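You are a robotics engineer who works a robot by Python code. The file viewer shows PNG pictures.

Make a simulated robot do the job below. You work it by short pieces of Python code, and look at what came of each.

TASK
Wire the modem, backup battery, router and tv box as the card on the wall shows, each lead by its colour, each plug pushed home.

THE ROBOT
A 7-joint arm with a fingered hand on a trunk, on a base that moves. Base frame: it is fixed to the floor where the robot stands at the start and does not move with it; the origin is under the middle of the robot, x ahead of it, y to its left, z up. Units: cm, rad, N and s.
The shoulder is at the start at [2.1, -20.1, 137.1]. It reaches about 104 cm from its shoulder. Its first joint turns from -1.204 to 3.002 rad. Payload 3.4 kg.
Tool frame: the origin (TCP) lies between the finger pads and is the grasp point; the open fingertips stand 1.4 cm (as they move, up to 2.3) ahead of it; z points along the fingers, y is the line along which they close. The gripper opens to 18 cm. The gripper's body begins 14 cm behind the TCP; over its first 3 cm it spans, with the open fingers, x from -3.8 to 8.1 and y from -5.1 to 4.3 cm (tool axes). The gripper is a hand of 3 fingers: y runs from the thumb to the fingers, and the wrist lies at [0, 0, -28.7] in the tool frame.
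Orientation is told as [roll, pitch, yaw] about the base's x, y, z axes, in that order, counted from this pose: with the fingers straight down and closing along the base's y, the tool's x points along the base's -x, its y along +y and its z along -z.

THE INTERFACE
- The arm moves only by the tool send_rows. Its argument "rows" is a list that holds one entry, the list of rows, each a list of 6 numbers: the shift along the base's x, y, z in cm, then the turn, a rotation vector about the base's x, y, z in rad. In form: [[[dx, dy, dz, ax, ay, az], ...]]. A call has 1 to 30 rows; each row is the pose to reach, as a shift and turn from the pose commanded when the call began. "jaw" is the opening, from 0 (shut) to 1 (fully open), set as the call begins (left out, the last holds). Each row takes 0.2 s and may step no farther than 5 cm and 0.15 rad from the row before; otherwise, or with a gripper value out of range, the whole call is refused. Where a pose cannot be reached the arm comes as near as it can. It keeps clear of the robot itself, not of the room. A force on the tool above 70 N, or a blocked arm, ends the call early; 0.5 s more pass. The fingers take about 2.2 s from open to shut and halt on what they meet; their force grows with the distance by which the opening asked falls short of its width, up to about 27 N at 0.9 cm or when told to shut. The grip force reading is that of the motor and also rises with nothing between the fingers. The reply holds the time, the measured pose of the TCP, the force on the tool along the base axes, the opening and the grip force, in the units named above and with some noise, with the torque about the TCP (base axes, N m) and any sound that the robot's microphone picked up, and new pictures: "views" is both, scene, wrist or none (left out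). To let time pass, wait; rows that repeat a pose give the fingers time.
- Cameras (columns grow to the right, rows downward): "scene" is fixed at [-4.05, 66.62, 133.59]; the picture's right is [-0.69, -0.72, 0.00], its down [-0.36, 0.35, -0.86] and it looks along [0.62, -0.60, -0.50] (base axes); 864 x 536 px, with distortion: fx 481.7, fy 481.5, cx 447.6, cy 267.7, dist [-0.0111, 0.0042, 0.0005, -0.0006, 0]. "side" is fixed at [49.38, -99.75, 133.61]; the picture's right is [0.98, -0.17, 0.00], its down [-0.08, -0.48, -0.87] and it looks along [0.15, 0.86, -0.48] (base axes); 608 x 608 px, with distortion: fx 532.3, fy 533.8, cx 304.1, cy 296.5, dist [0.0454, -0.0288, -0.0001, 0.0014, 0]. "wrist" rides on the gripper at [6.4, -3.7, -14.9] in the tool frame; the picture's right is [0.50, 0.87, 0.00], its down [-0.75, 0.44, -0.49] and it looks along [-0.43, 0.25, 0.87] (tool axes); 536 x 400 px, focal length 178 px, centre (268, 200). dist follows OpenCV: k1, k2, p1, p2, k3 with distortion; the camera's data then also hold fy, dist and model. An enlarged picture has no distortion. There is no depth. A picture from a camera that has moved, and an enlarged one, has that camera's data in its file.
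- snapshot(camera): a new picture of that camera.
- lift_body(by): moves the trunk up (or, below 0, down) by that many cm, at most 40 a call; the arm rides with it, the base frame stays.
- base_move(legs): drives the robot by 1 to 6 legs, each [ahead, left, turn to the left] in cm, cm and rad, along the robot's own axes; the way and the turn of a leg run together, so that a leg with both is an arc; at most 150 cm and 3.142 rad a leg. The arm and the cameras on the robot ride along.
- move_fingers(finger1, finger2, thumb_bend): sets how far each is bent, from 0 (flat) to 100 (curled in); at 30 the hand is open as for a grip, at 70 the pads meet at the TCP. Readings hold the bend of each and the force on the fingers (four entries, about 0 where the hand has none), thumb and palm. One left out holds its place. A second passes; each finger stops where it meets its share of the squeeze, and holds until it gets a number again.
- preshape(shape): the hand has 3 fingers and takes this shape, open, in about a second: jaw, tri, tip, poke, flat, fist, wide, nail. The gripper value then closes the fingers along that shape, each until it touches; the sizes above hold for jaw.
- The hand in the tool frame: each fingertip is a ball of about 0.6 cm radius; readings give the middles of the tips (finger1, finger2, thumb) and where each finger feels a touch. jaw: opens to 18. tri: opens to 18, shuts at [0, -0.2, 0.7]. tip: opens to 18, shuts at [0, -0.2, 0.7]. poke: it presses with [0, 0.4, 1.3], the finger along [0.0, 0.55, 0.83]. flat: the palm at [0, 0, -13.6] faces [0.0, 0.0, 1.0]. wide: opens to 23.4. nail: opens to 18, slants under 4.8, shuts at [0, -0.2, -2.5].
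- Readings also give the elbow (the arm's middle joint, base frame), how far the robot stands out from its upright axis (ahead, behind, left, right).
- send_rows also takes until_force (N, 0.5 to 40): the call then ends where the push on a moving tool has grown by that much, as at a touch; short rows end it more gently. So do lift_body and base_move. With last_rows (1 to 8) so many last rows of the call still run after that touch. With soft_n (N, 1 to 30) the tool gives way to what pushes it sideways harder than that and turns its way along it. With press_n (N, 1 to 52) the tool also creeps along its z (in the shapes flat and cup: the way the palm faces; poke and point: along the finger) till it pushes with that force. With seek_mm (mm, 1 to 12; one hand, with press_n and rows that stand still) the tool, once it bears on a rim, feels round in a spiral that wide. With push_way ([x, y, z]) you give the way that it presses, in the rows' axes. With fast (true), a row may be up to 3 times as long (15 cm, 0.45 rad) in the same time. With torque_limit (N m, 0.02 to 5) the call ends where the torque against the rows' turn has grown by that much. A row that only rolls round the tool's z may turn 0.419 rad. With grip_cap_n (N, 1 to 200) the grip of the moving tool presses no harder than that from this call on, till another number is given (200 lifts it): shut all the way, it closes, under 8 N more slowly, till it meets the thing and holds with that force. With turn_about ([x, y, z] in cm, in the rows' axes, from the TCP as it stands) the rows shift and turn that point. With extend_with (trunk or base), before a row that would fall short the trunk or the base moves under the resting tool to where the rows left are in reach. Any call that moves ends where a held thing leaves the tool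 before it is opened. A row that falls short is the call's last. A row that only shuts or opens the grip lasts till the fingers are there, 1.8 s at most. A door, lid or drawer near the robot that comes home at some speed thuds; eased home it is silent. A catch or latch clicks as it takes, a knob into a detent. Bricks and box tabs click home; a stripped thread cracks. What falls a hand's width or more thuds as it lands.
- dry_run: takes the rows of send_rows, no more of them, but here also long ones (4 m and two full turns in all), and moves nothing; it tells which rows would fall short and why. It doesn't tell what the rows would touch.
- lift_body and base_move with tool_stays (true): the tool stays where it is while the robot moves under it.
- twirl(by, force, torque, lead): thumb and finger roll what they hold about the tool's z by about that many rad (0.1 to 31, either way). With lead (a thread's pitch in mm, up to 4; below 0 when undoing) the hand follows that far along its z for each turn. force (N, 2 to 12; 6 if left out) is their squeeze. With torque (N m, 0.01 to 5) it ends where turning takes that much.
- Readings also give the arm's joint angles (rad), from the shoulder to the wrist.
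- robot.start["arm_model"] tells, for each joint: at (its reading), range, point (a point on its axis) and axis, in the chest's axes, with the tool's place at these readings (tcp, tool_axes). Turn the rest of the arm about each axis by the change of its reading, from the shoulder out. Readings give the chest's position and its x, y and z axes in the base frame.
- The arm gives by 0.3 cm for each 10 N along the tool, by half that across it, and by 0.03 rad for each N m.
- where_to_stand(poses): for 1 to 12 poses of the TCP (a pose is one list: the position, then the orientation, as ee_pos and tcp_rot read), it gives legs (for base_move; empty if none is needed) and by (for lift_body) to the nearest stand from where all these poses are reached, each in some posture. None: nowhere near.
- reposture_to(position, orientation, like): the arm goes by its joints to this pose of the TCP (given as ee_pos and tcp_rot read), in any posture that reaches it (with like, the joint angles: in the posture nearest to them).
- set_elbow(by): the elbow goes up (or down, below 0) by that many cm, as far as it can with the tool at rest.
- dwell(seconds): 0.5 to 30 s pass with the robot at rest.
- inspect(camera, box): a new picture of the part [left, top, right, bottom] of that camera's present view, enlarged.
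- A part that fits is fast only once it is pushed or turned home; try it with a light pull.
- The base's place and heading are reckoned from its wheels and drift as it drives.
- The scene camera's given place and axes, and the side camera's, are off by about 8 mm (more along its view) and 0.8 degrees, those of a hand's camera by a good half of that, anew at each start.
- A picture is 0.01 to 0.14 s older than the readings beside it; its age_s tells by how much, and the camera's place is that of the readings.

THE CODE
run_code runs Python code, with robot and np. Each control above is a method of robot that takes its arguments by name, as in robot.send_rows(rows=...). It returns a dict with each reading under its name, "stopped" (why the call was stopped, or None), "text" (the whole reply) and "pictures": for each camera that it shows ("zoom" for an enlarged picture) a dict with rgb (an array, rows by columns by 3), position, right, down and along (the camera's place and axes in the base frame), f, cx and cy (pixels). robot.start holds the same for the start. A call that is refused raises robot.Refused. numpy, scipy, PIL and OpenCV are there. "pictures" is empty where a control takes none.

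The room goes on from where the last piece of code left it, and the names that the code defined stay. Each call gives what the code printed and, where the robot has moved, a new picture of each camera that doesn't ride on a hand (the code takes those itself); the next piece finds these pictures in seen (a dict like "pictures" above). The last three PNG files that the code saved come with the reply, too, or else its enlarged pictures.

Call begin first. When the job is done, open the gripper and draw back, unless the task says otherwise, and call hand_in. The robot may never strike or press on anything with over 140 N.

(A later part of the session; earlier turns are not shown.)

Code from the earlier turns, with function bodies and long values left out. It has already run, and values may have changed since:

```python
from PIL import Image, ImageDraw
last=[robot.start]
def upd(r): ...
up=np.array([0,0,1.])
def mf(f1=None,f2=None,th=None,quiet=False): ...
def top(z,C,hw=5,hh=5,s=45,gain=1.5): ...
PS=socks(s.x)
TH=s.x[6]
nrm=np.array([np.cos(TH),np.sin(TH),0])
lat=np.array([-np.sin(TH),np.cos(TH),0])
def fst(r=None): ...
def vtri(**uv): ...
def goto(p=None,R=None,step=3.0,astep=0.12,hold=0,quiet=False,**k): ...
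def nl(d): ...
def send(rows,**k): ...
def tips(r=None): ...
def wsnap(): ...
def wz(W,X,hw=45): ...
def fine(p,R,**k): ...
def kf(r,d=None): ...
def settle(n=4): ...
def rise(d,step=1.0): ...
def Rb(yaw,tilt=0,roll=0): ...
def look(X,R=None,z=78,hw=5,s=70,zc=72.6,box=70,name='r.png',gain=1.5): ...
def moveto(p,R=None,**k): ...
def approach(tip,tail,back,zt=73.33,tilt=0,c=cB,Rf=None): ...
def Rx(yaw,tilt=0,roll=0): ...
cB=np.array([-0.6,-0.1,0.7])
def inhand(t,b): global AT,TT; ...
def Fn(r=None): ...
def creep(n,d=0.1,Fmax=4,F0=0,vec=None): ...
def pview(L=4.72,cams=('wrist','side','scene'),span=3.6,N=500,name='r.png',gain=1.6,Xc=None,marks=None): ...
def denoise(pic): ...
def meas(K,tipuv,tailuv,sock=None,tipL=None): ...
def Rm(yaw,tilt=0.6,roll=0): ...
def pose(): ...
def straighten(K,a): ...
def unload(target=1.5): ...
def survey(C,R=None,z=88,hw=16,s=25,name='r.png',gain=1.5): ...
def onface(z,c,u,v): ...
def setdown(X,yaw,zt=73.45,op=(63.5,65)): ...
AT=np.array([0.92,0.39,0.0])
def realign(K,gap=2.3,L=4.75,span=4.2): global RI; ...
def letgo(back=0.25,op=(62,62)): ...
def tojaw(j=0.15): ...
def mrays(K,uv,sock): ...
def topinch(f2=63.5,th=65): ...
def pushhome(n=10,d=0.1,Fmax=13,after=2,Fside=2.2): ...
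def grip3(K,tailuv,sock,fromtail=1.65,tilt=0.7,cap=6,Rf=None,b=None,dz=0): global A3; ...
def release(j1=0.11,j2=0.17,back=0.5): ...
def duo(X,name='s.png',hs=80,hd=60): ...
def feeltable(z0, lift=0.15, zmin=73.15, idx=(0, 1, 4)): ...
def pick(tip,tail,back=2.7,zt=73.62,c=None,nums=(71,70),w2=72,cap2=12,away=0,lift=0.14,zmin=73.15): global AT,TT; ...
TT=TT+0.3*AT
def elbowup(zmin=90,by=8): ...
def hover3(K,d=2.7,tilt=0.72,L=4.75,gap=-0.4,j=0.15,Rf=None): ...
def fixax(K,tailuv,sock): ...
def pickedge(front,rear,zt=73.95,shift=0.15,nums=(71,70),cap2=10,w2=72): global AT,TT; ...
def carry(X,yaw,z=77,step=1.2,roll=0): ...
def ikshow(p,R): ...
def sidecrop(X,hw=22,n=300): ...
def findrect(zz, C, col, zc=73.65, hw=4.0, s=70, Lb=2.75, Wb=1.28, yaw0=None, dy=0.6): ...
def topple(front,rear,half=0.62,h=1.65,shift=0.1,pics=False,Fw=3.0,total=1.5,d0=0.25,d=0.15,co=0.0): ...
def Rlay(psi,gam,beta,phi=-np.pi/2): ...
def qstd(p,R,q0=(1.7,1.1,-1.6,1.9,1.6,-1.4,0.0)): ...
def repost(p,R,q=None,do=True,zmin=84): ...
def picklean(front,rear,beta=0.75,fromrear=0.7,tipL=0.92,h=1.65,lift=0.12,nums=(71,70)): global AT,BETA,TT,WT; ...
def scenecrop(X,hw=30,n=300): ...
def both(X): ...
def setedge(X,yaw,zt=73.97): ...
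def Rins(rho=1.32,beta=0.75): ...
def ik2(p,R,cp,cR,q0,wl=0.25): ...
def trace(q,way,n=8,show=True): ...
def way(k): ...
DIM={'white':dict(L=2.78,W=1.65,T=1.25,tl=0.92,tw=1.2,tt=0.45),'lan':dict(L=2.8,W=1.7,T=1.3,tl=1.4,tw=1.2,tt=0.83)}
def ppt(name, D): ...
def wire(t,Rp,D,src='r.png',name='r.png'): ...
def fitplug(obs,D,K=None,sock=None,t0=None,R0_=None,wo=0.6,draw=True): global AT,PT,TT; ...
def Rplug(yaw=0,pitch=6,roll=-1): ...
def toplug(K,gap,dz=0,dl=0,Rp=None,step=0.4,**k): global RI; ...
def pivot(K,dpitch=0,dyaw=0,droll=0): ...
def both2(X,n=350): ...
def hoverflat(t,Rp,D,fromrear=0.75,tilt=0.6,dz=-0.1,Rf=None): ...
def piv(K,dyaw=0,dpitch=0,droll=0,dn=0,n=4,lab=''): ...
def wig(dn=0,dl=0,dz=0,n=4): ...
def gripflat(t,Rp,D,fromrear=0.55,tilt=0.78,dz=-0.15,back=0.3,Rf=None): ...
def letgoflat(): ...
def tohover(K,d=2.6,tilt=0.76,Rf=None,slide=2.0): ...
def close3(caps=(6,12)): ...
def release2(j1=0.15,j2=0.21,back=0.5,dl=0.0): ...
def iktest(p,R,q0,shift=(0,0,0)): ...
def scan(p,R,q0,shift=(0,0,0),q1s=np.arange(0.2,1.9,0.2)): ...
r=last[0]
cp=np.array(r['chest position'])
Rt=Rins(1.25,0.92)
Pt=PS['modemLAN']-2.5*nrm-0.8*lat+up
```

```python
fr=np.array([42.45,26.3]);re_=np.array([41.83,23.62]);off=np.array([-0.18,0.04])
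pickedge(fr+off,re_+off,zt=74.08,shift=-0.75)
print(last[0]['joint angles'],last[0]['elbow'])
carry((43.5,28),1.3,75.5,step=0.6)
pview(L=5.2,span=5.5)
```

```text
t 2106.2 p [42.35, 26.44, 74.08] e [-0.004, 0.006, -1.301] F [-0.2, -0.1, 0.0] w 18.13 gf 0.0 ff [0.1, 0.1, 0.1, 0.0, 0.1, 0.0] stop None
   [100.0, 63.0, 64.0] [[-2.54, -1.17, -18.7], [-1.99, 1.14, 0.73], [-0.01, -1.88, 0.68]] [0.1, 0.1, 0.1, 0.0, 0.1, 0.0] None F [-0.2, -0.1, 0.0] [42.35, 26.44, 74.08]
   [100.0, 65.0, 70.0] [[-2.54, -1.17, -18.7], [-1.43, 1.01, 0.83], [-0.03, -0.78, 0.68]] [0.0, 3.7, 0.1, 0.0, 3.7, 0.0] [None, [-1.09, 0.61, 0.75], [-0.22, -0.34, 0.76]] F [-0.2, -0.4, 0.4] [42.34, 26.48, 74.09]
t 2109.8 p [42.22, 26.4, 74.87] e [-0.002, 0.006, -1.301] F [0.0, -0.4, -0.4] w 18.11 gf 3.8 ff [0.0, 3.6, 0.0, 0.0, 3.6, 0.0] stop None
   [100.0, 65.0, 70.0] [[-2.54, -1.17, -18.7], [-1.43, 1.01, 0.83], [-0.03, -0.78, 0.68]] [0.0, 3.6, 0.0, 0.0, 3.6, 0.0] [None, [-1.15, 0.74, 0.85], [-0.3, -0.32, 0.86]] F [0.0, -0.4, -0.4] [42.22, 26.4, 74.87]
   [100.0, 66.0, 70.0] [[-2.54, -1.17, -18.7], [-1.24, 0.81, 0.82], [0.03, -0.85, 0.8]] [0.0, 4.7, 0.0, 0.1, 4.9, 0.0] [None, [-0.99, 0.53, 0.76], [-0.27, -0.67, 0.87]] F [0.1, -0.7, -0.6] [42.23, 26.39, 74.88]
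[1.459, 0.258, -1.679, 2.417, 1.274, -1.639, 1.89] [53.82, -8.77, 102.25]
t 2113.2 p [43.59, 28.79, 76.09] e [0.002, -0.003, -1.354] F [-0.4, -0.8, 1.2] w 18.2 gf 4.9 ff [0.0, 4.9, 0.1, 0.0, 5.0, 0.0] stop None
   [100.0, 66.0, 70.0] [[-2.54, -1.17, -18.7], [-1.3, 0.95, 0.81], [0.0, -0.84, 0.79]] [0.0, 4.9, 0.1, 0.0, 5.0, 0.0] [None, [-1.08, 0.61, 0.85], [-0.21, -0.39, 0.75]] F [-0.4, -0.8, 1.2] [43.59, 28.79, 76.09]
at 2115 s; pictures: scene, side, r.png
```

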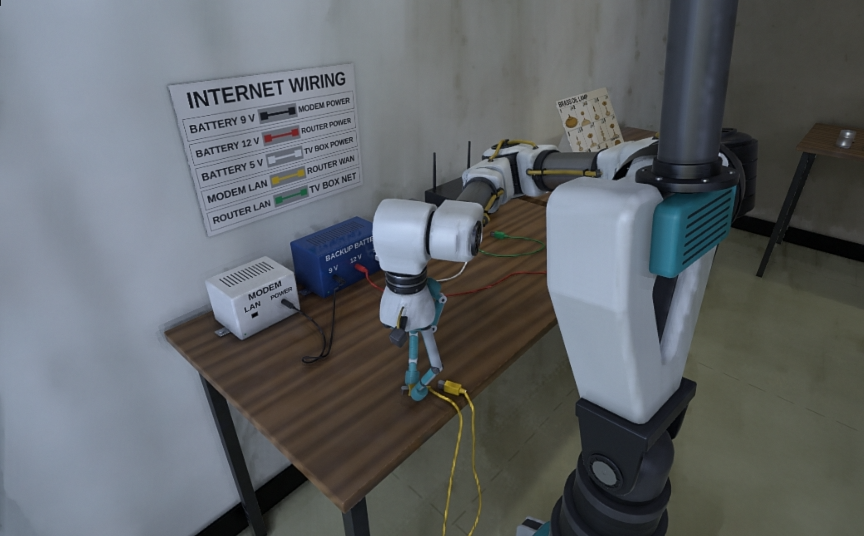

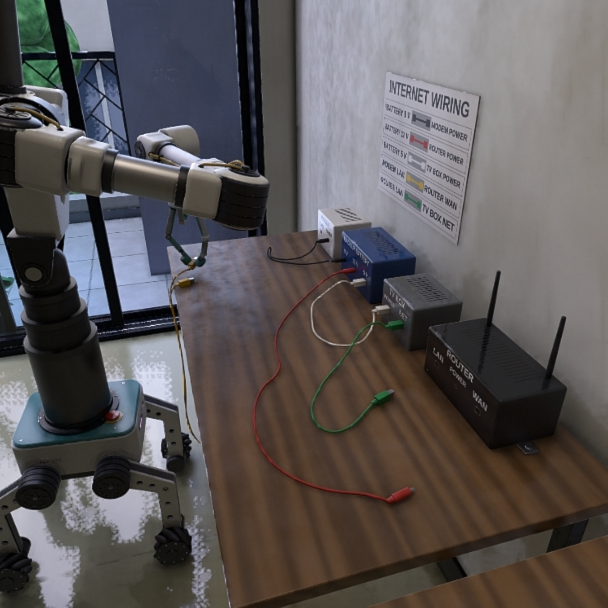

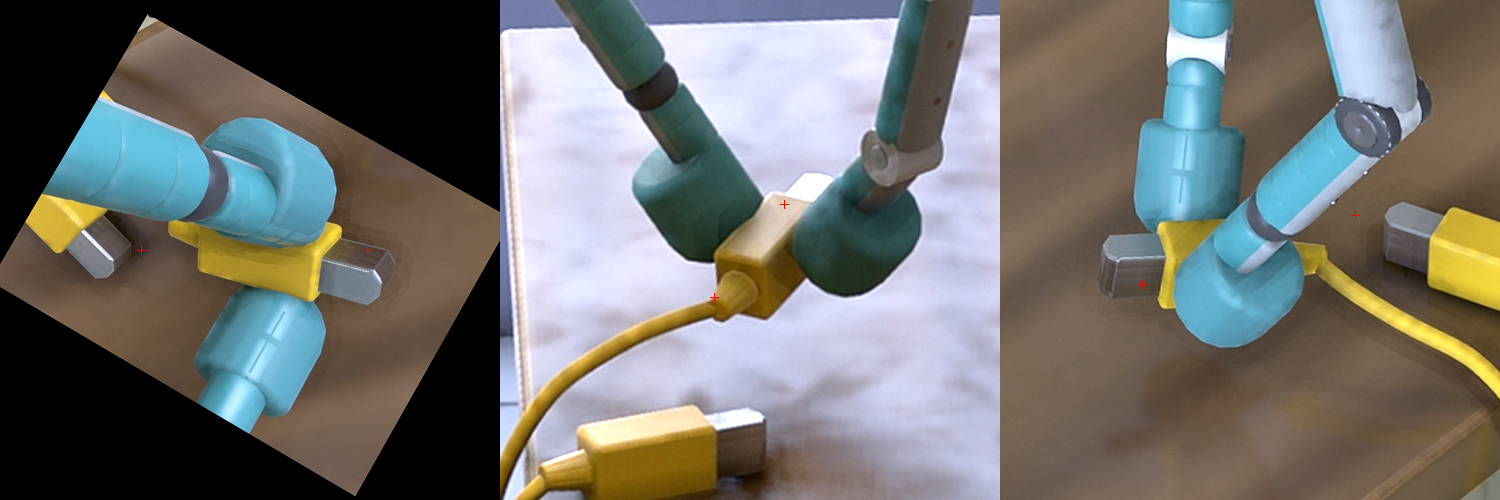

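```python
C=np.array([41.5,22,73.0]);W=wsnap();zz=wz(W,C,75);Image.fromarray(top(zz,C,6,6,55,1.5)).save('r.png')
duo([40,22,70],hs=55,hd=50)
```

```text
at 2115 s; pictures: scene, side, r.png, s.png
```

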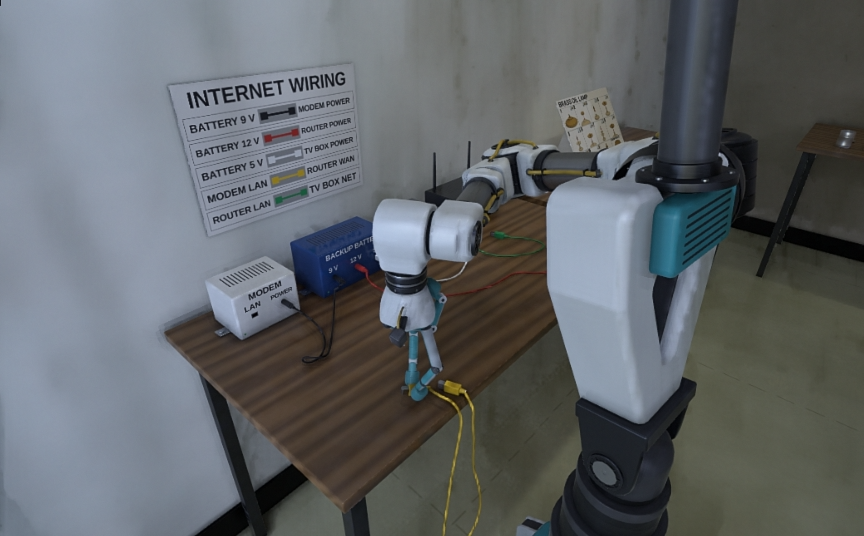

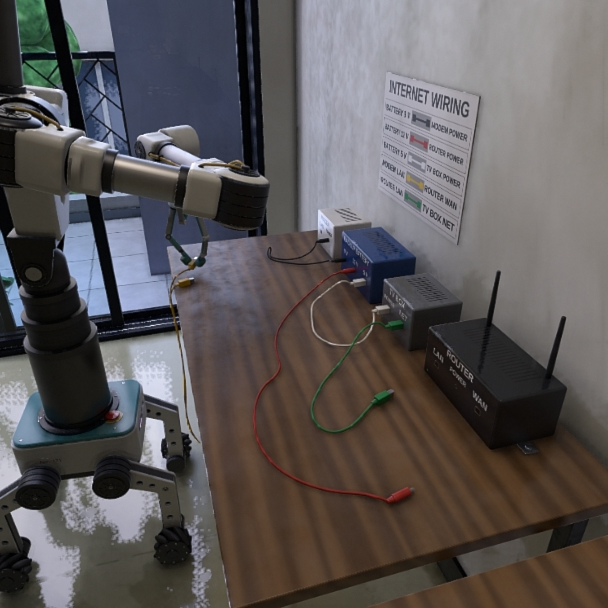

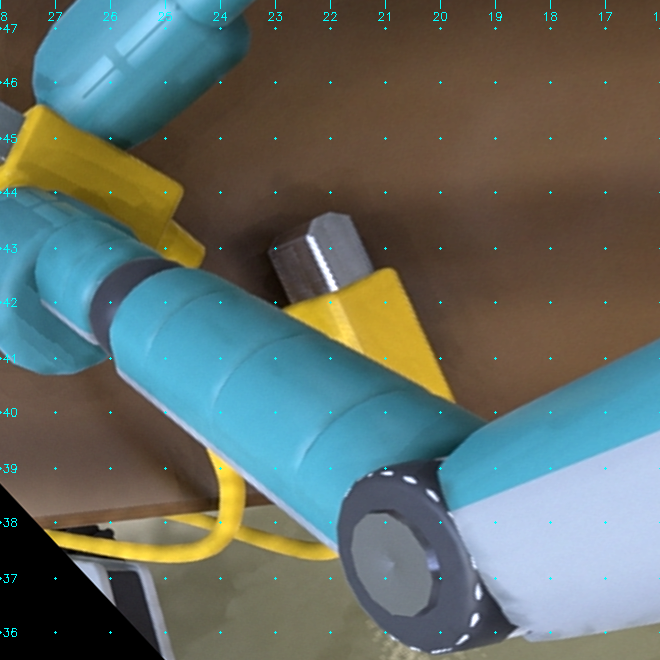

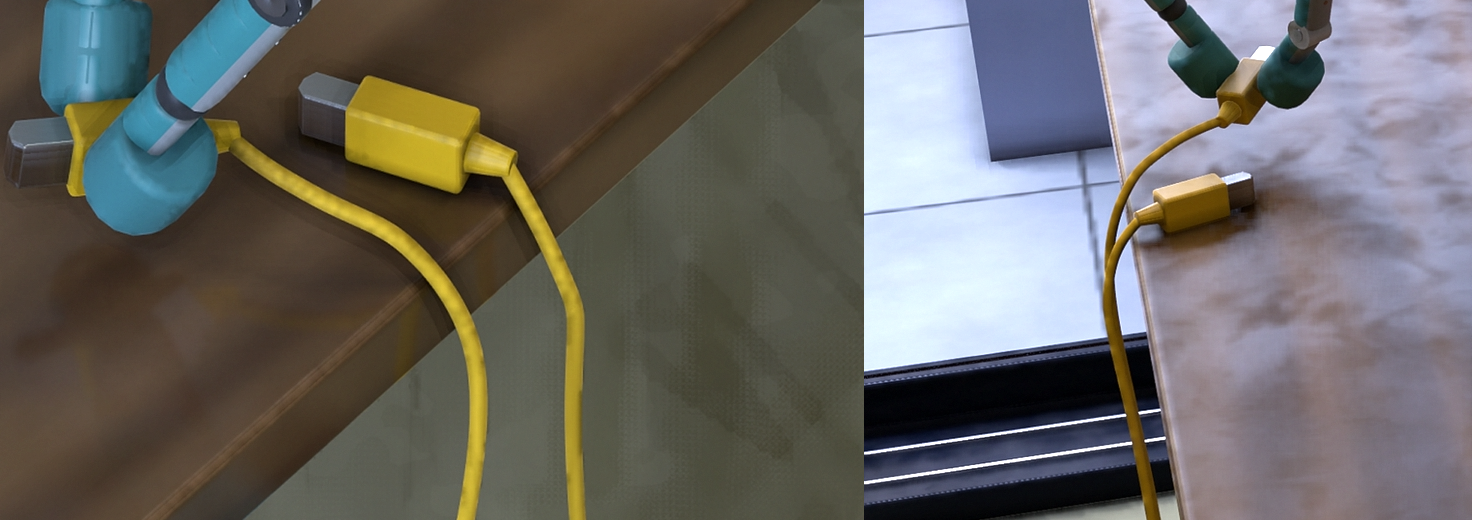

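```python
carry((47,30.5),1.1,75.0,step=0.3)
duo([40,22,70],hs=55,hd=50,name='s1.png')
```

```text
t 2118.5 p [47.32, 31.46, 75.61] e [-0.003, 0.008, -1.55] F [0.0, -0.4, -0.9] w 18.2 gf 4.4 ff [0.0, 5.0, 0.1, 0.0, 4.9, 0.0] stop None
   [100.0, 66.0, 70.0] [[-2.54, -1.17, -18.7], [-1.3, 0.95, 0.81], [0.0, -0.84, 0.79]] [0.0, 5.0, 0.1, 0.0, 4.9, 0.0] [None, [-1.12, 0.65, 0.8], [-0.29, -0.39, 0.82]] F [0.0, -0.4, -0.9] [47.32, 31.46, 75.61]
at 2119 s; pictures: scene, side, s1.png
```

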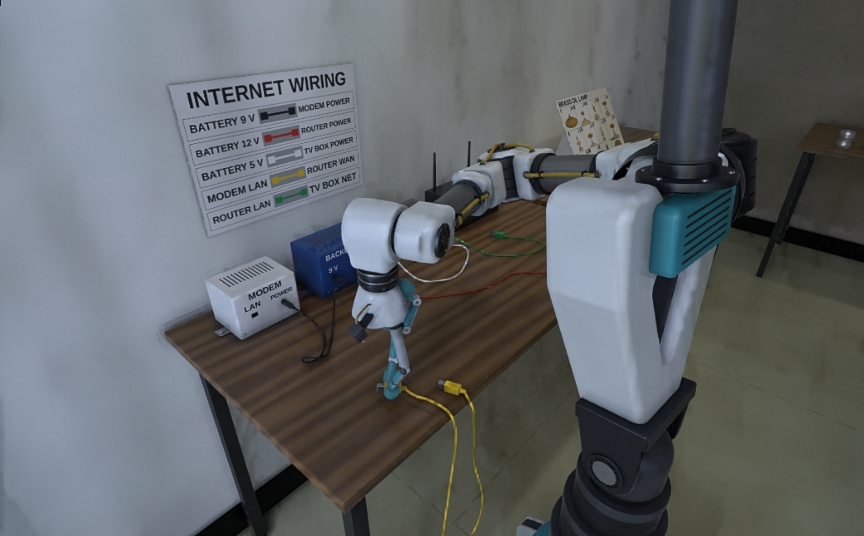

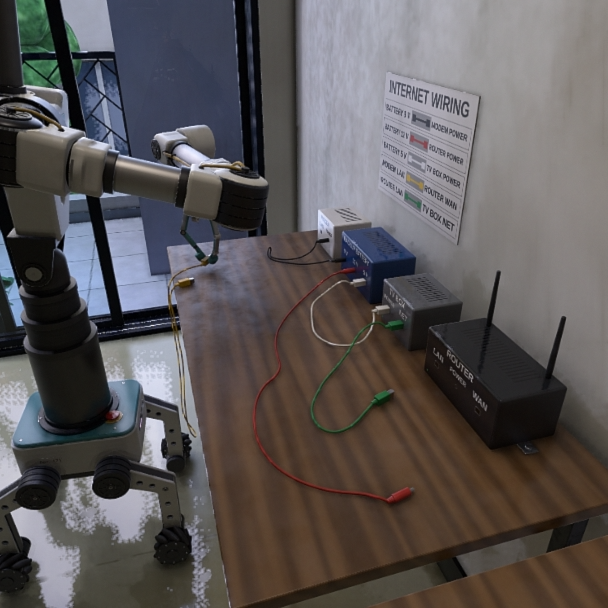

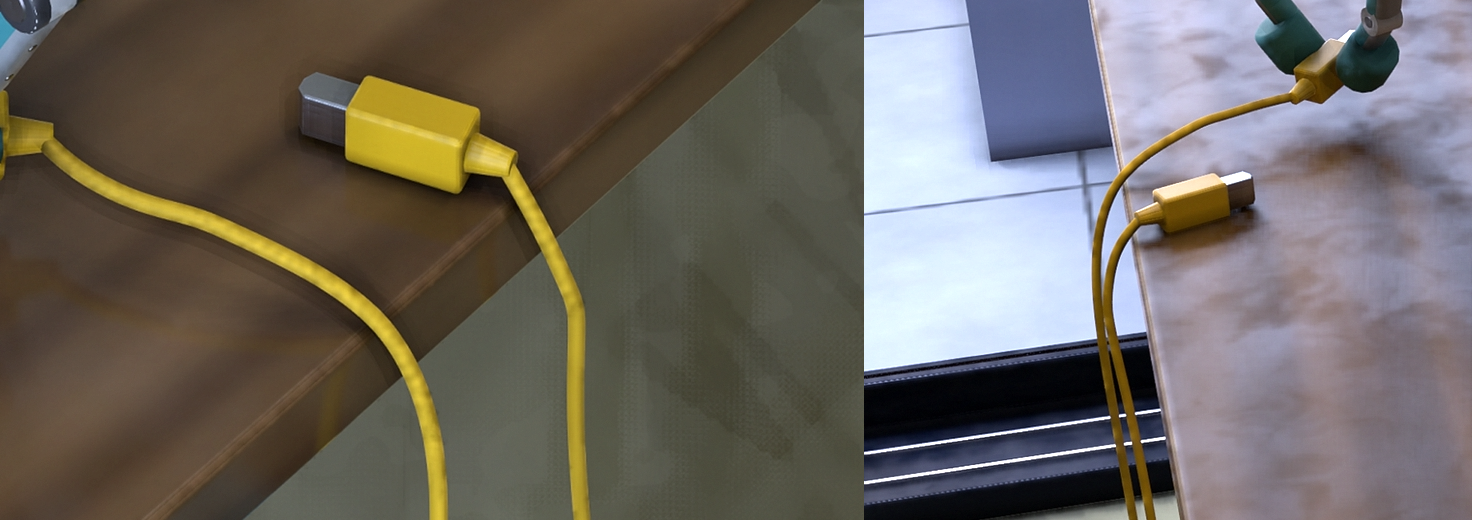

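```python
carry((56,37),0.9,75.0,step=0.35)
duo([40,22,70],hs=55,hd=50,name='s1.png')
```

```text
t 2126.1 p [56.52, 37.74, 75.71] e [0.001, -0.009, -1.752] F [-0.2, -0.7, -0.2] w 18.2 gf 5.0 ff [0.1, 4.9, 0.1, 0.0, 5.0, 0.0] stop None
   [100.0, 66.0, 70.0] [[-2.54, -1.17, -18.7], [-1.3, 0.95, 0.81], [0.0, -0.84, 0.79]] [0.1, 4.9, 0.1, 0.0, 5.0, 0.0] [None, [-1.12, 0.56, 0.85], [-0.32, -0.39, 0.81]] F [-0.2, -0.7, -0.2] [56.52, 37.74, 75.71]
at 2126 s; pictures: scene, side, s1.png
```

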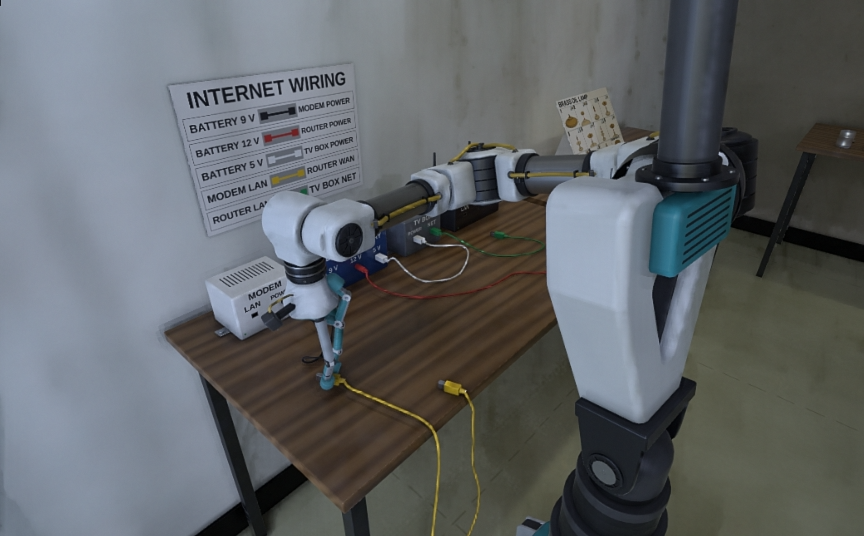

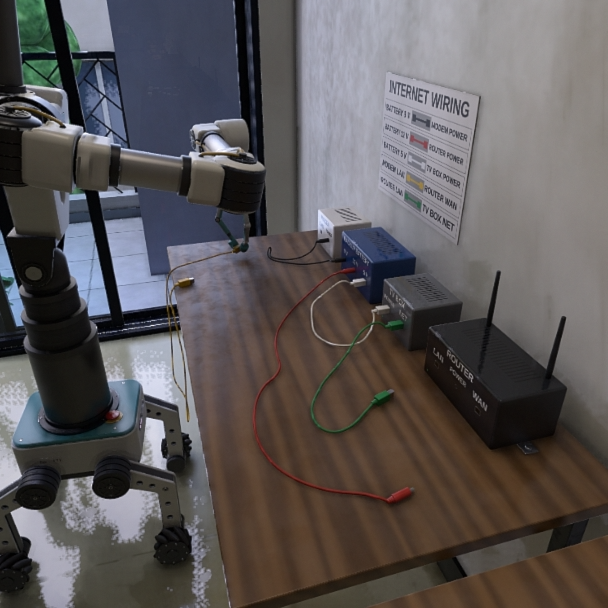

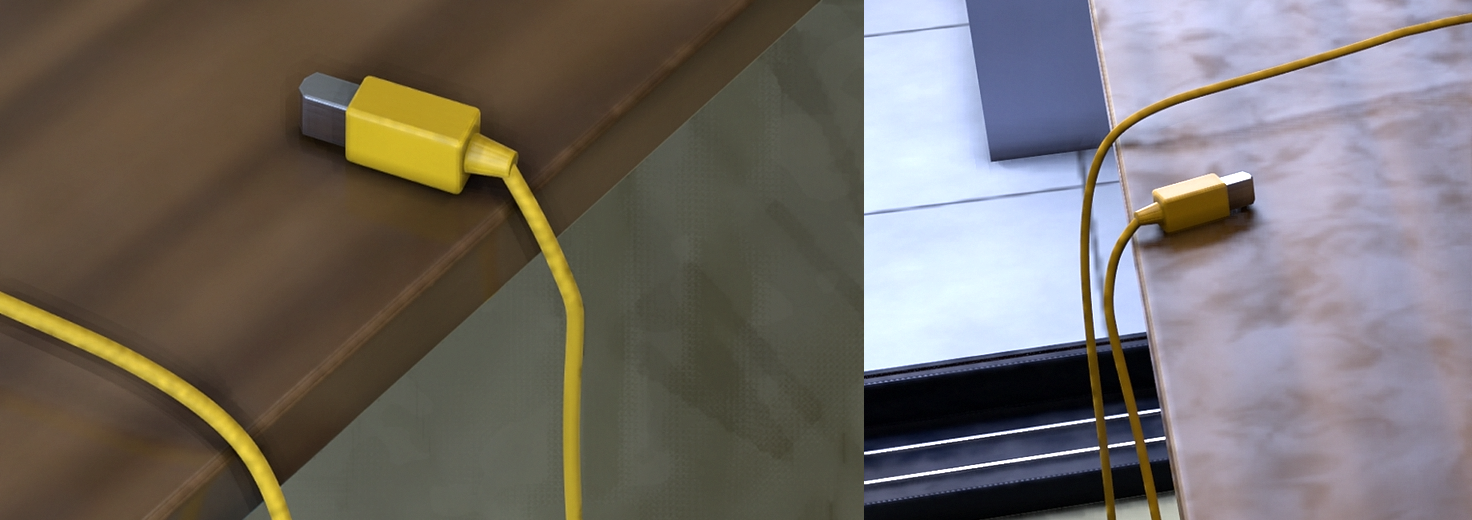

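```python
carry((64.5,44),1.1,75.0,step=0.4)
R=Rb(1.1);q=np.array([64.5,44,0.])-R@cB;q[2]=74.12
moveto(q,R,step=0.3);mf(None,63.5,65,quiet=True);fst();rise(5)
print(last[0]['joint angles'],last[0]['elbow'])
moveto(np.array([50,22,84.]),Rb(0.6));print(last[0]['joint angles'],last[0]['elbow'])
C=np.array([41.3,21,73.7]);moveto(np.array([44.5,20,79.5]),Rb(0.6));settle(2);print(last[0]['joint angles'],last[0]['elbow'])
W=wsnap();zz=wz(W,C,70);Image.fromarray(top(zz,C,5,5,80,1.5)).save('r.png')
```

```text
t 2135.5 p [64.85, 44.79, 75.63] e [-0.003, 0.006, -1.555] F [0.3, -0.5, -0.1] w 18.2 gf 4.9 ff [0.1, 4.9, 0.0, 0.1, 5.0, 0.0] stop None
   [100.0, 66.0, 70.0] [[-2.54, -1.17, -18.7], [-1.3, 0.95, 0.81], [0.0, -0.84, 0.79]] [0.1, 4.9, 0.0, 0.1, 5.0, 0.0] [None, [-1.08, 0.58, 0.82], [-0.29, -0.41, 0.83]] F [0.3, -0.5, -0.1] [64.85, 44.79, 75.63]
t 2138.0 p [64.74, 44.78, 74.12] e [0.003, 0.002, -1.546] F [0.1, 0.1, 0.9] w 18.2 gf 4.7 ff [0.0, 4.8, 0.1, 0.0, 5.1, 0.0] stop None
   [100.0, 63.0, 65.0] [[-2.54, -1.17, -18.7], [-1.93, 1.18, 0.78], [-0.02, -1.59, 0.69]] [0.1, 0.1, 0.0, 0.0, 0.0, 0.0] None F [0.3, -0.8, 0.0] [64.75, 44.77, 74.11]
[1.573, -0.208, -1.529, 1.351, 1.41, -1.607, 1.524] [53.79, 9.13, 107.19]
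t 2143.2 p [50.11, 21.92, 84.16] e [0.003, -0.002, -2.048] F [-0.9, 0.2, -0.7] w 18.1 gf 0.0 ff [0.0, 0.0, 0.1, 0.0, 0.0, 0.0] stop None
[1.614, 0.412, -1.461, 2.365, 1.548, -1.693, 2.421] [53.51, -14.11, 109.25]
t 2145.2 p [44.79, 20.11, 79.36] e [0.003, -0.001, -2.057] F [-0.4, -0.1, 0.2] w 18.1 gf 0.1 ff [0.1, 0.2, 0.0, 0.0, 0.0, 0.0] stop None
[1.368, 0.426, -1.442, 2.512, 1.365, -1.82, 2.524] [51.36, -14.96, 100.39]
at 2147 s; pictures: scene, side, r.png
```

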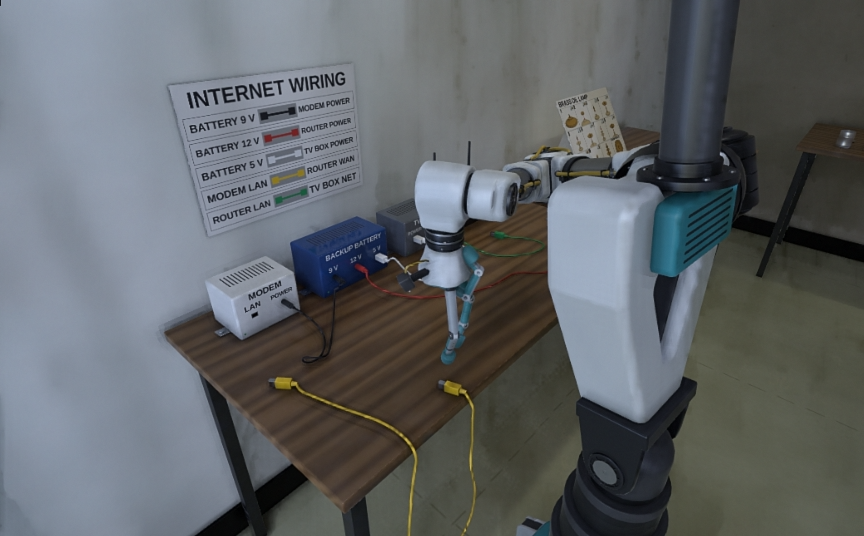

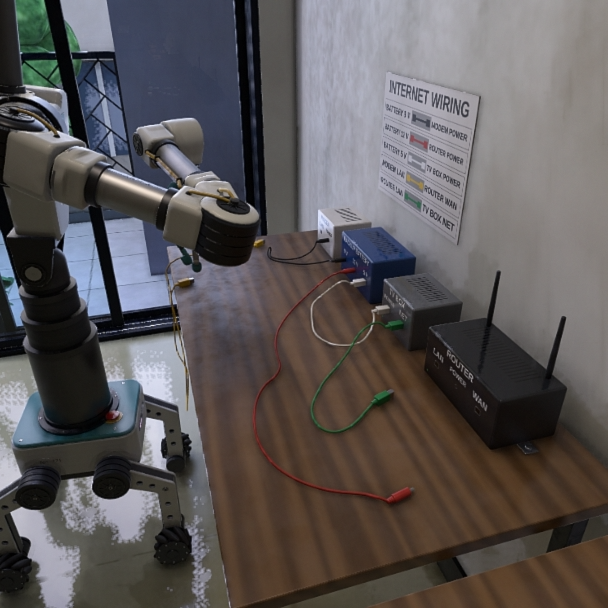

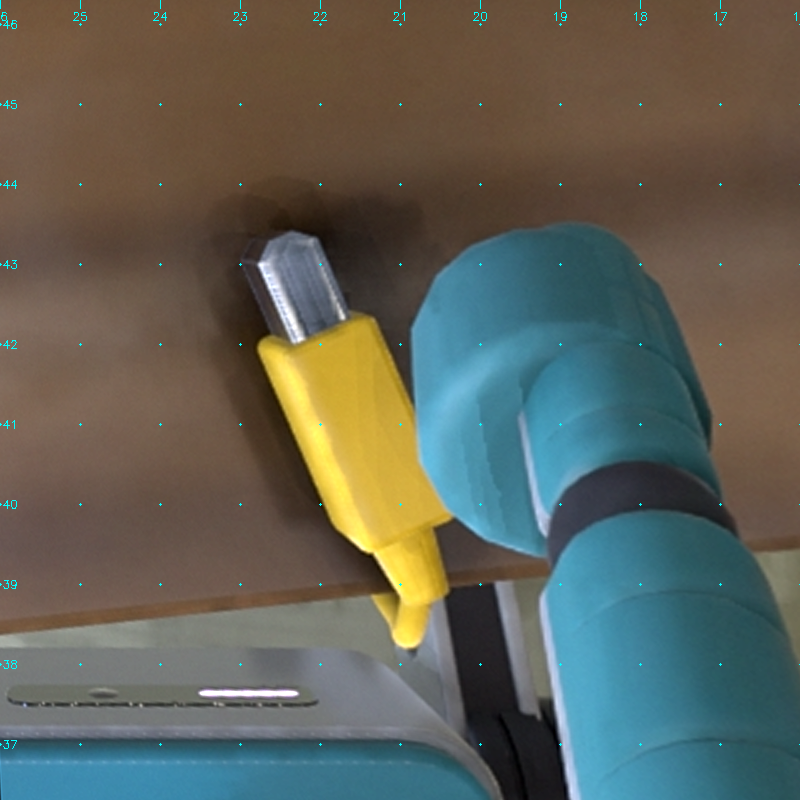

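```python
yaw=0.37;R=Rb(yaw,-0.15);G=np.array([41.15,21.45,73.3]);p=G-R@cB
send([[0]*6],grip_cap_n=6)
moveto(p+[0,0,3],R,step=1);settle(2);moveto(p+[0,0,0.6],R,step=0.6);moveto(p,R,step=0.25);print(last[0]['joint angles'],pose()[0]-p);fst()
assert np.linalg.norm(pose()[0]-p)<0.35
mf(None,71,70,quiet=True);upd(robot.dwell(seconds=1));fst()
assert last[0]['finger forces'][1]>1.0
moveto(pose()[0]+[0.5,0,1.0],None,step=0.3);fst()
send([[0]*6]*2,grip_cap_n=10);mf(None,72,None,quiet=True);fst()
moveto(np.array([47,19,75.3])-R@cB,R,step=0.4);fst()
moveto(np.array([53,10,75.3])-R@cB,R,step=0.5);fst()
```

```text
t 2149.0 p [41.89, 22.19, 76.92] e [-0.08, -0.132, -2.279] F [-0.6, 0.2, -0.6] w 18.1 gf 0.0 ff [0.1, 0.0, 0.0, 0.0, 0.1, 0.0] stop None
t 2151.6 p [41.91, 22.08, 74.48] e [-0.072, -0.129, -2.277] F [0.5, 0.5, 1.1] w 18.1 gf 0.0 ff [0.0, 0.0, 0.0, 0.1, 0.0, 0.0] stop None
t 2152.5 p [41.9, 22.03, 74.05] e [-0.072, -0.131, -2.276] F [-0.5, 0.7, 0.0] w 18.1 gf 0.0 ff [0.0, 0.0, 0.0, 0.0, 0.0, 0.0] stop None
[1.395, 0.365, -1.613, 2.395, 1.398, -1.677, 2.74] [-0.    0.    0.03]
   [100.0, 63.0, 65.0] [[-2.54, -1.17, -18.7], [-1.94, 1.12, 0.6], [-0.02, -1.7, 0.77]] [0.0, 0.0, 0.0, 0.0, 0.0, 0.0] None F [-0.5, 0.7, 0.0] [41.9, 22.03, 74.05]
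   [100.0, 65.0, 70.0] [[-2.54, -1.17, -18.7], [-1.22, 1.03, 0.8], [0.02, -0.74, 0.73]] [0.0, 3.7, 0.1, 0.1, 3.8, 0.0] [None, [-1.08, 0.6, 0.76], [-0.25, -0.39, 0.83]] F [-0.4, -0.6, 0.2] [41.89, 22.05, 74.06]
t 2156.1 p [42.38, 22.0, 74.93] e [-0.072, -0.129, -2.276] F [0.2, 0.3, 0.1] w 18.08 gf 3.3 ff [0.0, 3.7, 0.1, 0.0, 3.6, 0.1] stop None
   [100.0, 65.0, 70.0] [[-2.54, -1.17, -18.7], [-1.45, 0.99, 0.89], [0.02, -0.74, 0.73]] [0.0, 3.7, 0.1, 0.0, 3.6, 0.1] [None, [-1.12, 0.62, 0.78], [-0.31, -0.28, 0.76]] F [0.2, 0.3, 0.1] [42.38, 22.0, 74.93]
   [100.0, 66.0, 69.0] [[-2.54, -1.17, -18.7], [-1.24, 0.78, 0.79], [0.02, -0.98, 0.64]] [0.0, 4.3, 0.0, 0.0, 4.3, 0.1] [None, [-1.04, 0.5, 0.78], [-0.26, -0.63, 0.83]] F [-0.2, 1.2, -0.4] [42.39, 22.0, 74.94]
t 2161.2 p [47.79, 19.51, 75.83] e [-0.068, -0.14, -2.275] F [0.0, -0.1, -0.4] w 18.11 gf 3.7 ff [0.1, 4.2, 0.1, 0.0, 4.3, 0.1] stop None
   [100.0, 66.0, 69.0] [[-2.54, -1.17, -18.7], [-1.24, 0.78, 0.79], [0.02, -0.98, 0.64]] [0.1, 4.2, 0.1, 0.0, 4.3, 0.1] [None, [-1.15, 0.53, 0.8], [-0.23, -0.54, 0.9]] F [0.0, -0.1, -0.4] [47.79, 19.51, 75.83]
t 2166.5 p [53.7, 10.74, 75.88] e [-0.068, -0.131, -2.278] F [-0.1, 0.1, -0.7] w 18.11 gf 4.7 ff [0.0, 4.2, 0.0, 0.1, 4.4, 0.0] stop None
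   [100.0, 66.0, 69.0] [[-2.54, -1.17, -18.7], [-1.24, 0.78, 0.79], [0.02, -0.98, 0.64]] [0.0, 4.2, 0.0, 0.1, 4.4, 0.0] [None, [-1.11, 0.41, 0.76], [-0.09, -0.5, 0.84]] F [-0.1, 0.1, -0.7] [53.7, 10.74, 75.88]
at 2167 s; pictures: scene, side
```

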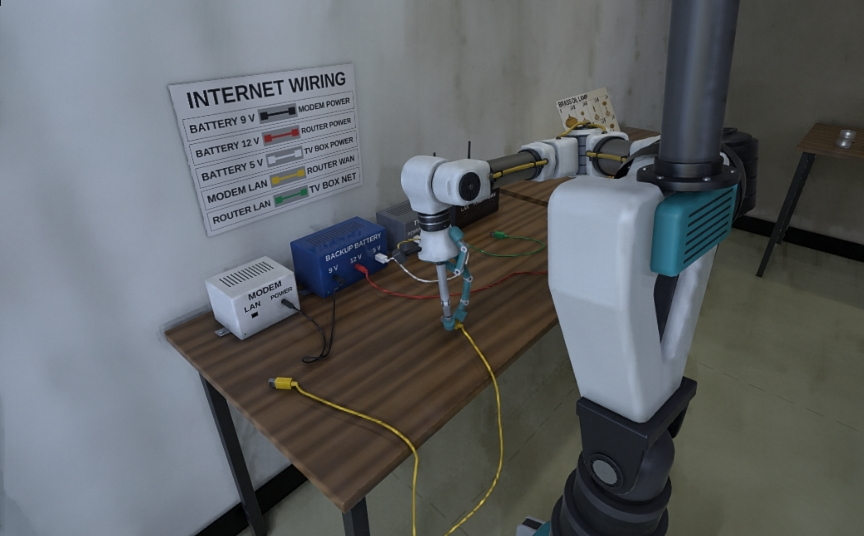

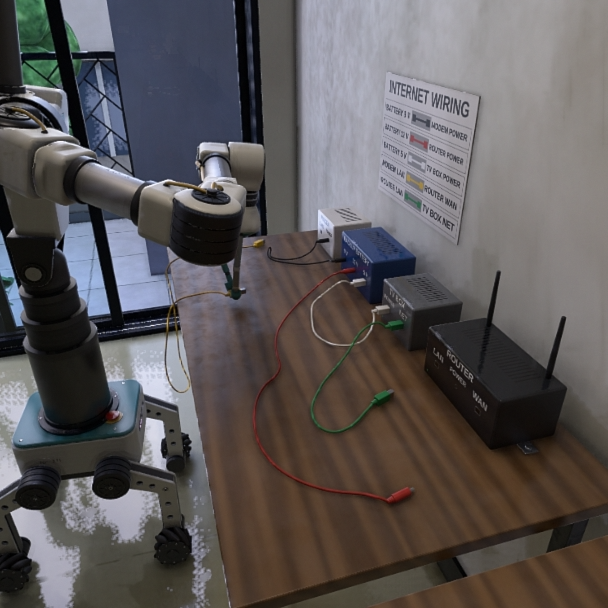

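```python
R=Rb(0.25,-0.15)
moveto(np.array([54,5,75.3])-R@cB,R,step=0.5);moveto(np.array([54,5,73.33])-R@cB,R,step=0.3);fst()
mf(None,63.5,65,quiet=True);fst();rise(8)
moveto(np.array([62,30,86.]),Rb(1.1));print(last[0]['joint angles'],last[0]['elbow'])
zz,C,im=look([64.2,43.3],Rb(1.1),z=79,zc=73.7,hw=5,s=80)
fr,re_=findrect(zz,C,'yellow',zc=73.7,hw=4,yaw0=1.1);print(fr,re_,last[0]['joint angles'],last[0]['elbow'])
```

```text
t 2169.4 p [54.98, 5.36, 75.91] e [-0.073, -0.126, -2.398] F [0.1, 0.3, -0.9] w 18.11 gf 4.8 ff [0.0, 4.2, 0.1, 0.0, 4.2, 0.0] stop None
t 2171.3 p [54.69, 5.51, 74.01] e [-0.072, -0.138, -2.396] F [-0.4, 0.3, -0.6] w 18.11 gf 3.8 ff [0.0, 4.3, 0.1, 0.0, 4.3, 0.0] stop None
   [100.0, 66.0, 69.0] [[-2.54, -1.17, -18.7], [-1.24, 0.78, 0.79], [0.02, -0.98, 0.64]] [0.0, 4.3, 0.1, 0.0, 4.3, 0.0] [None, [-1.12, 0.47, 0.77], [-0.21, -0.48, 0.83]] F [-0.4, 0.3, -0.6] [54.69, 5.51, 74.01]
   [100.0, 63.0, 65.0] [[-2.54, -1.17, -18.7], [-1.88, 1.06, 0.7], [-0.01, -1.75, 0.77]] [0.0, 0.1, 0.1, 0.0, 0.0, 0.1] None F [0.7, 0.7, -0.4] [54.69, 5.52, 73.99]
t 2177.0 p [62.27, 30.28, 86.02] e [0.004, -0.004, -1.55] F [-0.9, 0.7, 0.3] w 18.11 gf 0.0 ff [0.0, 0.1, 0.0, 0.1, 0.0, 0.0] stop None
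[1.644, 0.182, -1.429, 1.864, 1.531, -1.721, 1.649] [55.23, -5.25, 109.79]
t 2181.3 p [67.42, 38.33, 79.11] e [0.001, 0.002, -1.551] F [0.3, 0.2, 0.5] w 18.11 gf 0.1 ff [0.0, 0.1, 0.1, 0.1, 0.0, 0.0] stop None
body [61.93 42.33] len 2.92 wid 1.1 yaw 0.745
[63.   43.32] [60.85 41.34] [1.576, -0.051, -1.522, 1.47, 1.419, -1.611, 1.487] [54.96, 3.43, 107.07]
at 2181 s; pictures: scene, side, r.png
```

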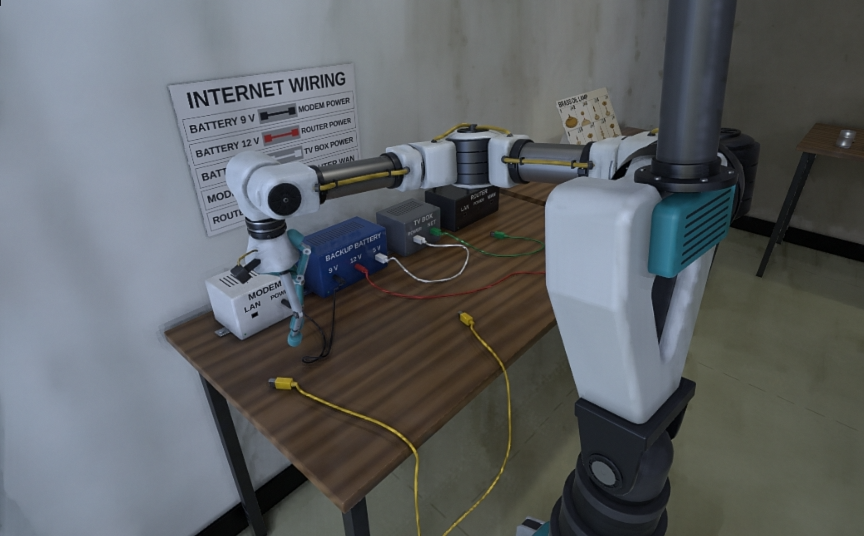

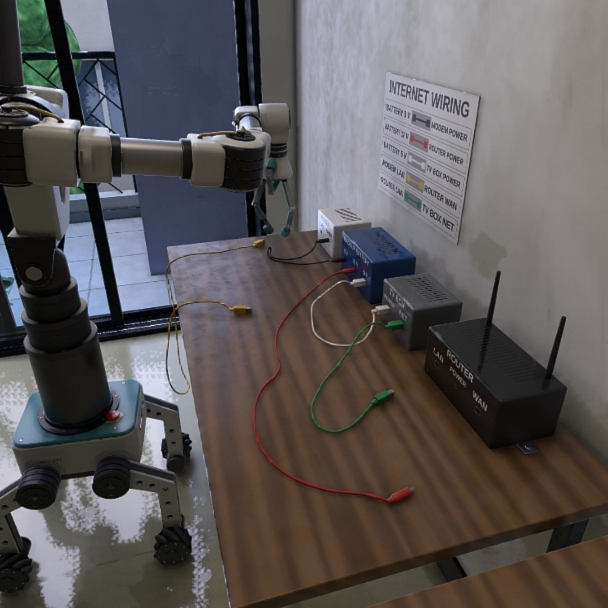

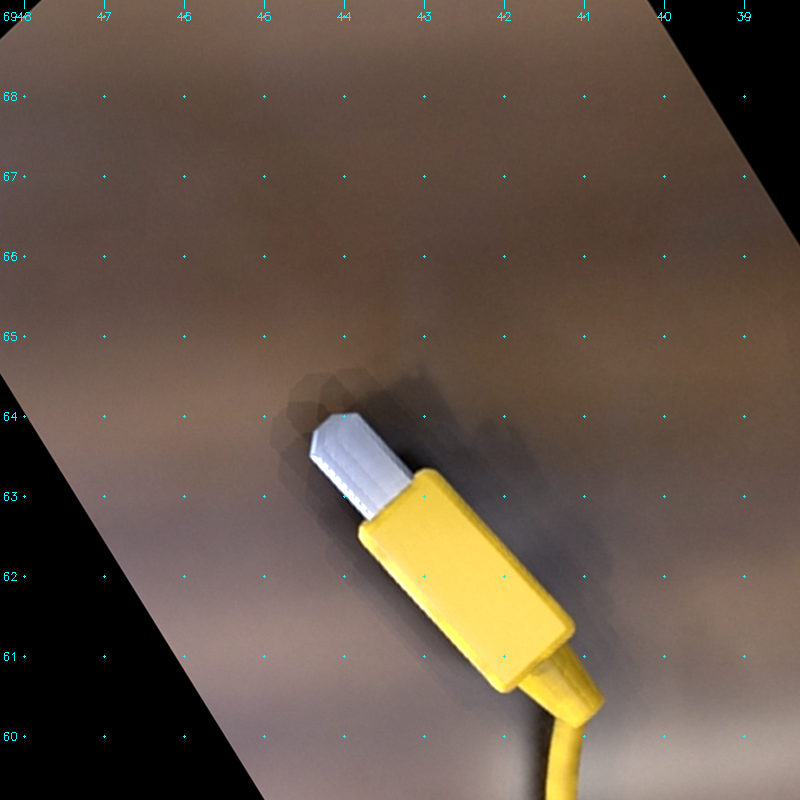

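```python
r=last[0];cp=np.array(r['chest position']);cR=np.array(r['chest axes']).T
fr=np.array([62.98,43.35]);a=np.array([np.cos(0.74),np.sin(0.74)]);re_=fr-2.75*a
scan(np.array([61.7,42.1,74.]),Rb(0.74,0.88),[1.4,0.28,-1.95,1.87,0.17,-0.78,2.44],q1s=[1.2,1.3,1.4,1.5,1.6,1.7])
print(' lifted');scan(np.array([69,40,86.]),Rb(1.0,0.88),[1.4,0.28,-1.95,1.87,0.17,-0.78,2.44],q1s=[1.3,1.5,1.7])
print(' rolled');scan(PS['modemLAN']-9*nrm+9*up,Rins(1.3,0.88),[1.6,0.28,-2.08,1.82,2.71,0.87,1.31],q1s=[1.7,1.6,1.5,1.4])
print(' rolled2');scan(PS['modemLAN']-6*nrm+6*up,Rins(1.3,0.88),[1.6,0.28,-2.08,1.82,2.71,0.87,1.31],q1s=[1.7,1.6,1.5,1.4])
```

```text
[ 1.2   0.28 -1.84  2.06  0.07 -1.17  2.45] elbow [50. -9. 93.] wrist [46. 27. 92.]
   [ 1.3   0.27 -1.93  2.06  0.08 -1.15  2.56] elbow [52. -8. 96.] wrist [46. 27. 92.]
   [ 1.4   0.25 -2.03  2.07  0.08 -1.13  2.67] elbow [53. -8. 99.] wrist [46. 27. 92.]
   [ 1.5   0.22 -2.12  2.07  0.09 -1.1   2.79] elbow [ 54.  -6. 102.] wrist [46. 27. 92.]
   [ 1.6   0.17 -2.21  2.07  0.09 -1.07  2.92] elbow [ 55.  -5. 106.] wrist [46. 27. 92.]
 lifted
   [ 1.3   0.43 -1.47  2.1   0.63 -0.99  1.85] elbow [ 51. -14.  98.] wrist [ 57.  21. 104.]
   [ 1.5   0.45 -1.69  2.1   0.6  -0.85  2.04] elbow [ 52. -15. 104.] wrist [ 57.  21. 104.]
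   [ 1.7   0.43 -1.91  2.08  0.53 -0.71  2.26] elbow [ 54. -14. 111.] wrist [ 57.  21. 104.]
 rolled
   [ 1.7   0.37 -2.    2.11  2.85  0.99  1.2 ] elbow [ 54. -12. 110.] wrist [51. 18. 91.]
   [ 1.6   0.42 -1.9   2.11  2.86  0.94  1.08] elbow [ 53. -14. 107.] wrist [51. 18. 90.]
   [ 1.5   0.47 -1.8   2.1   2.86  0.89  0.97] elbow [ 52. -15. 104.] wrist [51. 18. 90.]
 rolled2
   [ 1.7   0.31 -2.08  1.99  2.77  0.95  1.32] elbow [ 55. -10. 110.] wrist [54. 19. 88.]
   [ 1.6   0.38 -1.96  1.99  2.79  0.89  1.18] elbow [ 54. -12. 107.] wrist [54. 19. 88.]
   [ 1.5   0.43 -1.84  1.98  2.81  0.83  1.05] elbow [ 53. -14. 104.] wrist [54. 19. 88.]
   [ 1.4   0.46 -1.72  1.98  2.85  0.77  0.91] elbow [ 51. -15. 101.] wrist [54. 19. 88.]
at 2181 s; pictures: none, as the robot has not moved
```

```python
K='modemLAN';D=DIM['lan']
def picklean2(front,rear,beta=0.8,fromrear=0.9,tipL=1.38,h=1.7,lift=0.17):
    global TT,AT,WT,BETA
    send([[0]*6],grip_cap_n=6)
    f=np.array([front[0],front[1],0.]);b=np.array([rear[0],rear[1],0.]);a=(f-b)/np.linalg.norm(f-b);yaw=np.arctan2(a[1],a[0]);R=Rb(yaw,beta)
    G=b+fromrear*a;G[2]=73.55
    moveto(G-R@cB+[0,0,5],R);settle(2);moveto(G-R@cB+[0,0,1],R,step=1);moveto(G-R@cB,R,step=0.3);print(last[0]['joint angles'],last[0]['elbow'])
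    feeltable(0,lift,zmin=pose()[0][2]-0.7);print('pinch height',(pose()[0]+R@cB)[2]-72)
    mf(None,71,70,quiet=True);upd(robot.dwell(seconds=1));fst()
    p,Rn=pose();tip=f+tipL*a+[0,0,72+h/2];TT=Rn.T@(tip-p);AT=Rn.T@a;WT=Rn.T@(-up);BETA=beta
    moveto(pose()[0]+[0,0,0.6],None,step=0.3);fst()
    assert last[0]['finger forces'][1]>0.4,'nothing held'
    send([[0]*6]*2,grip_cap_n=10);mf(None,72,None,quiet=True);fst()
    if last[0]['finger forces'][1]<5.2: mf(None,72,71,quiet=True);fst()
picklean2(fr,re_,beta=0.88)
rise(4)
pview(L=5.2)
```

```text
t 2183.7 p [61.43, 42.33, 79.33] e [0.521, 0.749, -1.702] F [-0.4, -0.2, -0.5] w 18.11 gf 0.1 ff [0.1, 0.0, 0.0, 0.0, 0.0, 0.0] stop None
t 2186.3 p [61.56, 42.17, 75.45] e [0.511, 0.755, -1.707] F [0.2, 0.3, -0.5] w 18.11 gf 0.1 ff [0.0, 0.0, 0.0, 0.0, 0.0, 0.1] stop None
t 2187.7 p [61.57, 42.19, 74.5] e [0.52, 0.749, -1.702] F [-0.6, 0.4, 0.2] w 18.11 gf 0.1 ff [0.0, 0.0, 0.0, 0.0, 0.0, 0.0] stop None
[1.108, 0.264, -1.754, 2.051, 0.065, -1.213, 2.344] [47.89, -8.74, 90.16]
  table felt at 74.04 0.8 [None, [-2.12, 0.75, 1.37], None]
pinch height 1.3478222486146194
   [100.0, 65.0, 70.0] [[-2.54, -1.17, -18.7], [-1.41, 0.98, 0.77], [0.04, -0.74, 0.83]] [0.0, 4.0, 0.0, 0.1, 4.3, 0.0] [None, [-1.1, 0.68, 0.81], [-0.33, -0.42, 0.77]] F [0.1, 1.1, 0.4] [61.66, 42.25, 74.28]
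t 2196.7 p [61.63, 42.15, 74.7] e [0.518, 0.748, -1.704] F [-0.2, 0.4, -0.6] w 18.19 gf 4.3 ff [0.0, 4.1, 0.0, 0.0, 4.2, 0.0] stop None
   [100.0, 65.0, 70.0] [[-2.54, -1.17, -18.7], [-1.41, 0.98, 0.77], [0.04, -0.74, 0.83]] [0.0, 4.1, 0.0, 0.0, 4.2, 0.0] [None, [-1.11, 0.66, 0.78], [-0.27, -0.42, 0.75]] F [-0.2, 0.4, -0.6] [61.63, 42.15, 74.7]
   [100.0, 66.0, 70.0] [[-2.54, -1.17, -18.7], [-1.25, 0.77, 0.76], [0.04, -0.87, 0.81]] [0.0, 5.4, 0.0, 0.1, 5.3, 0.0] [None, [-1.01, 0.52, 0.79], [-0.23, -0.46, 0.7]] F [0.8, -0.1, -0.1] [61.64, 42.16, 74.72]
at 2200 s; pictures: scene, side, r.png
```

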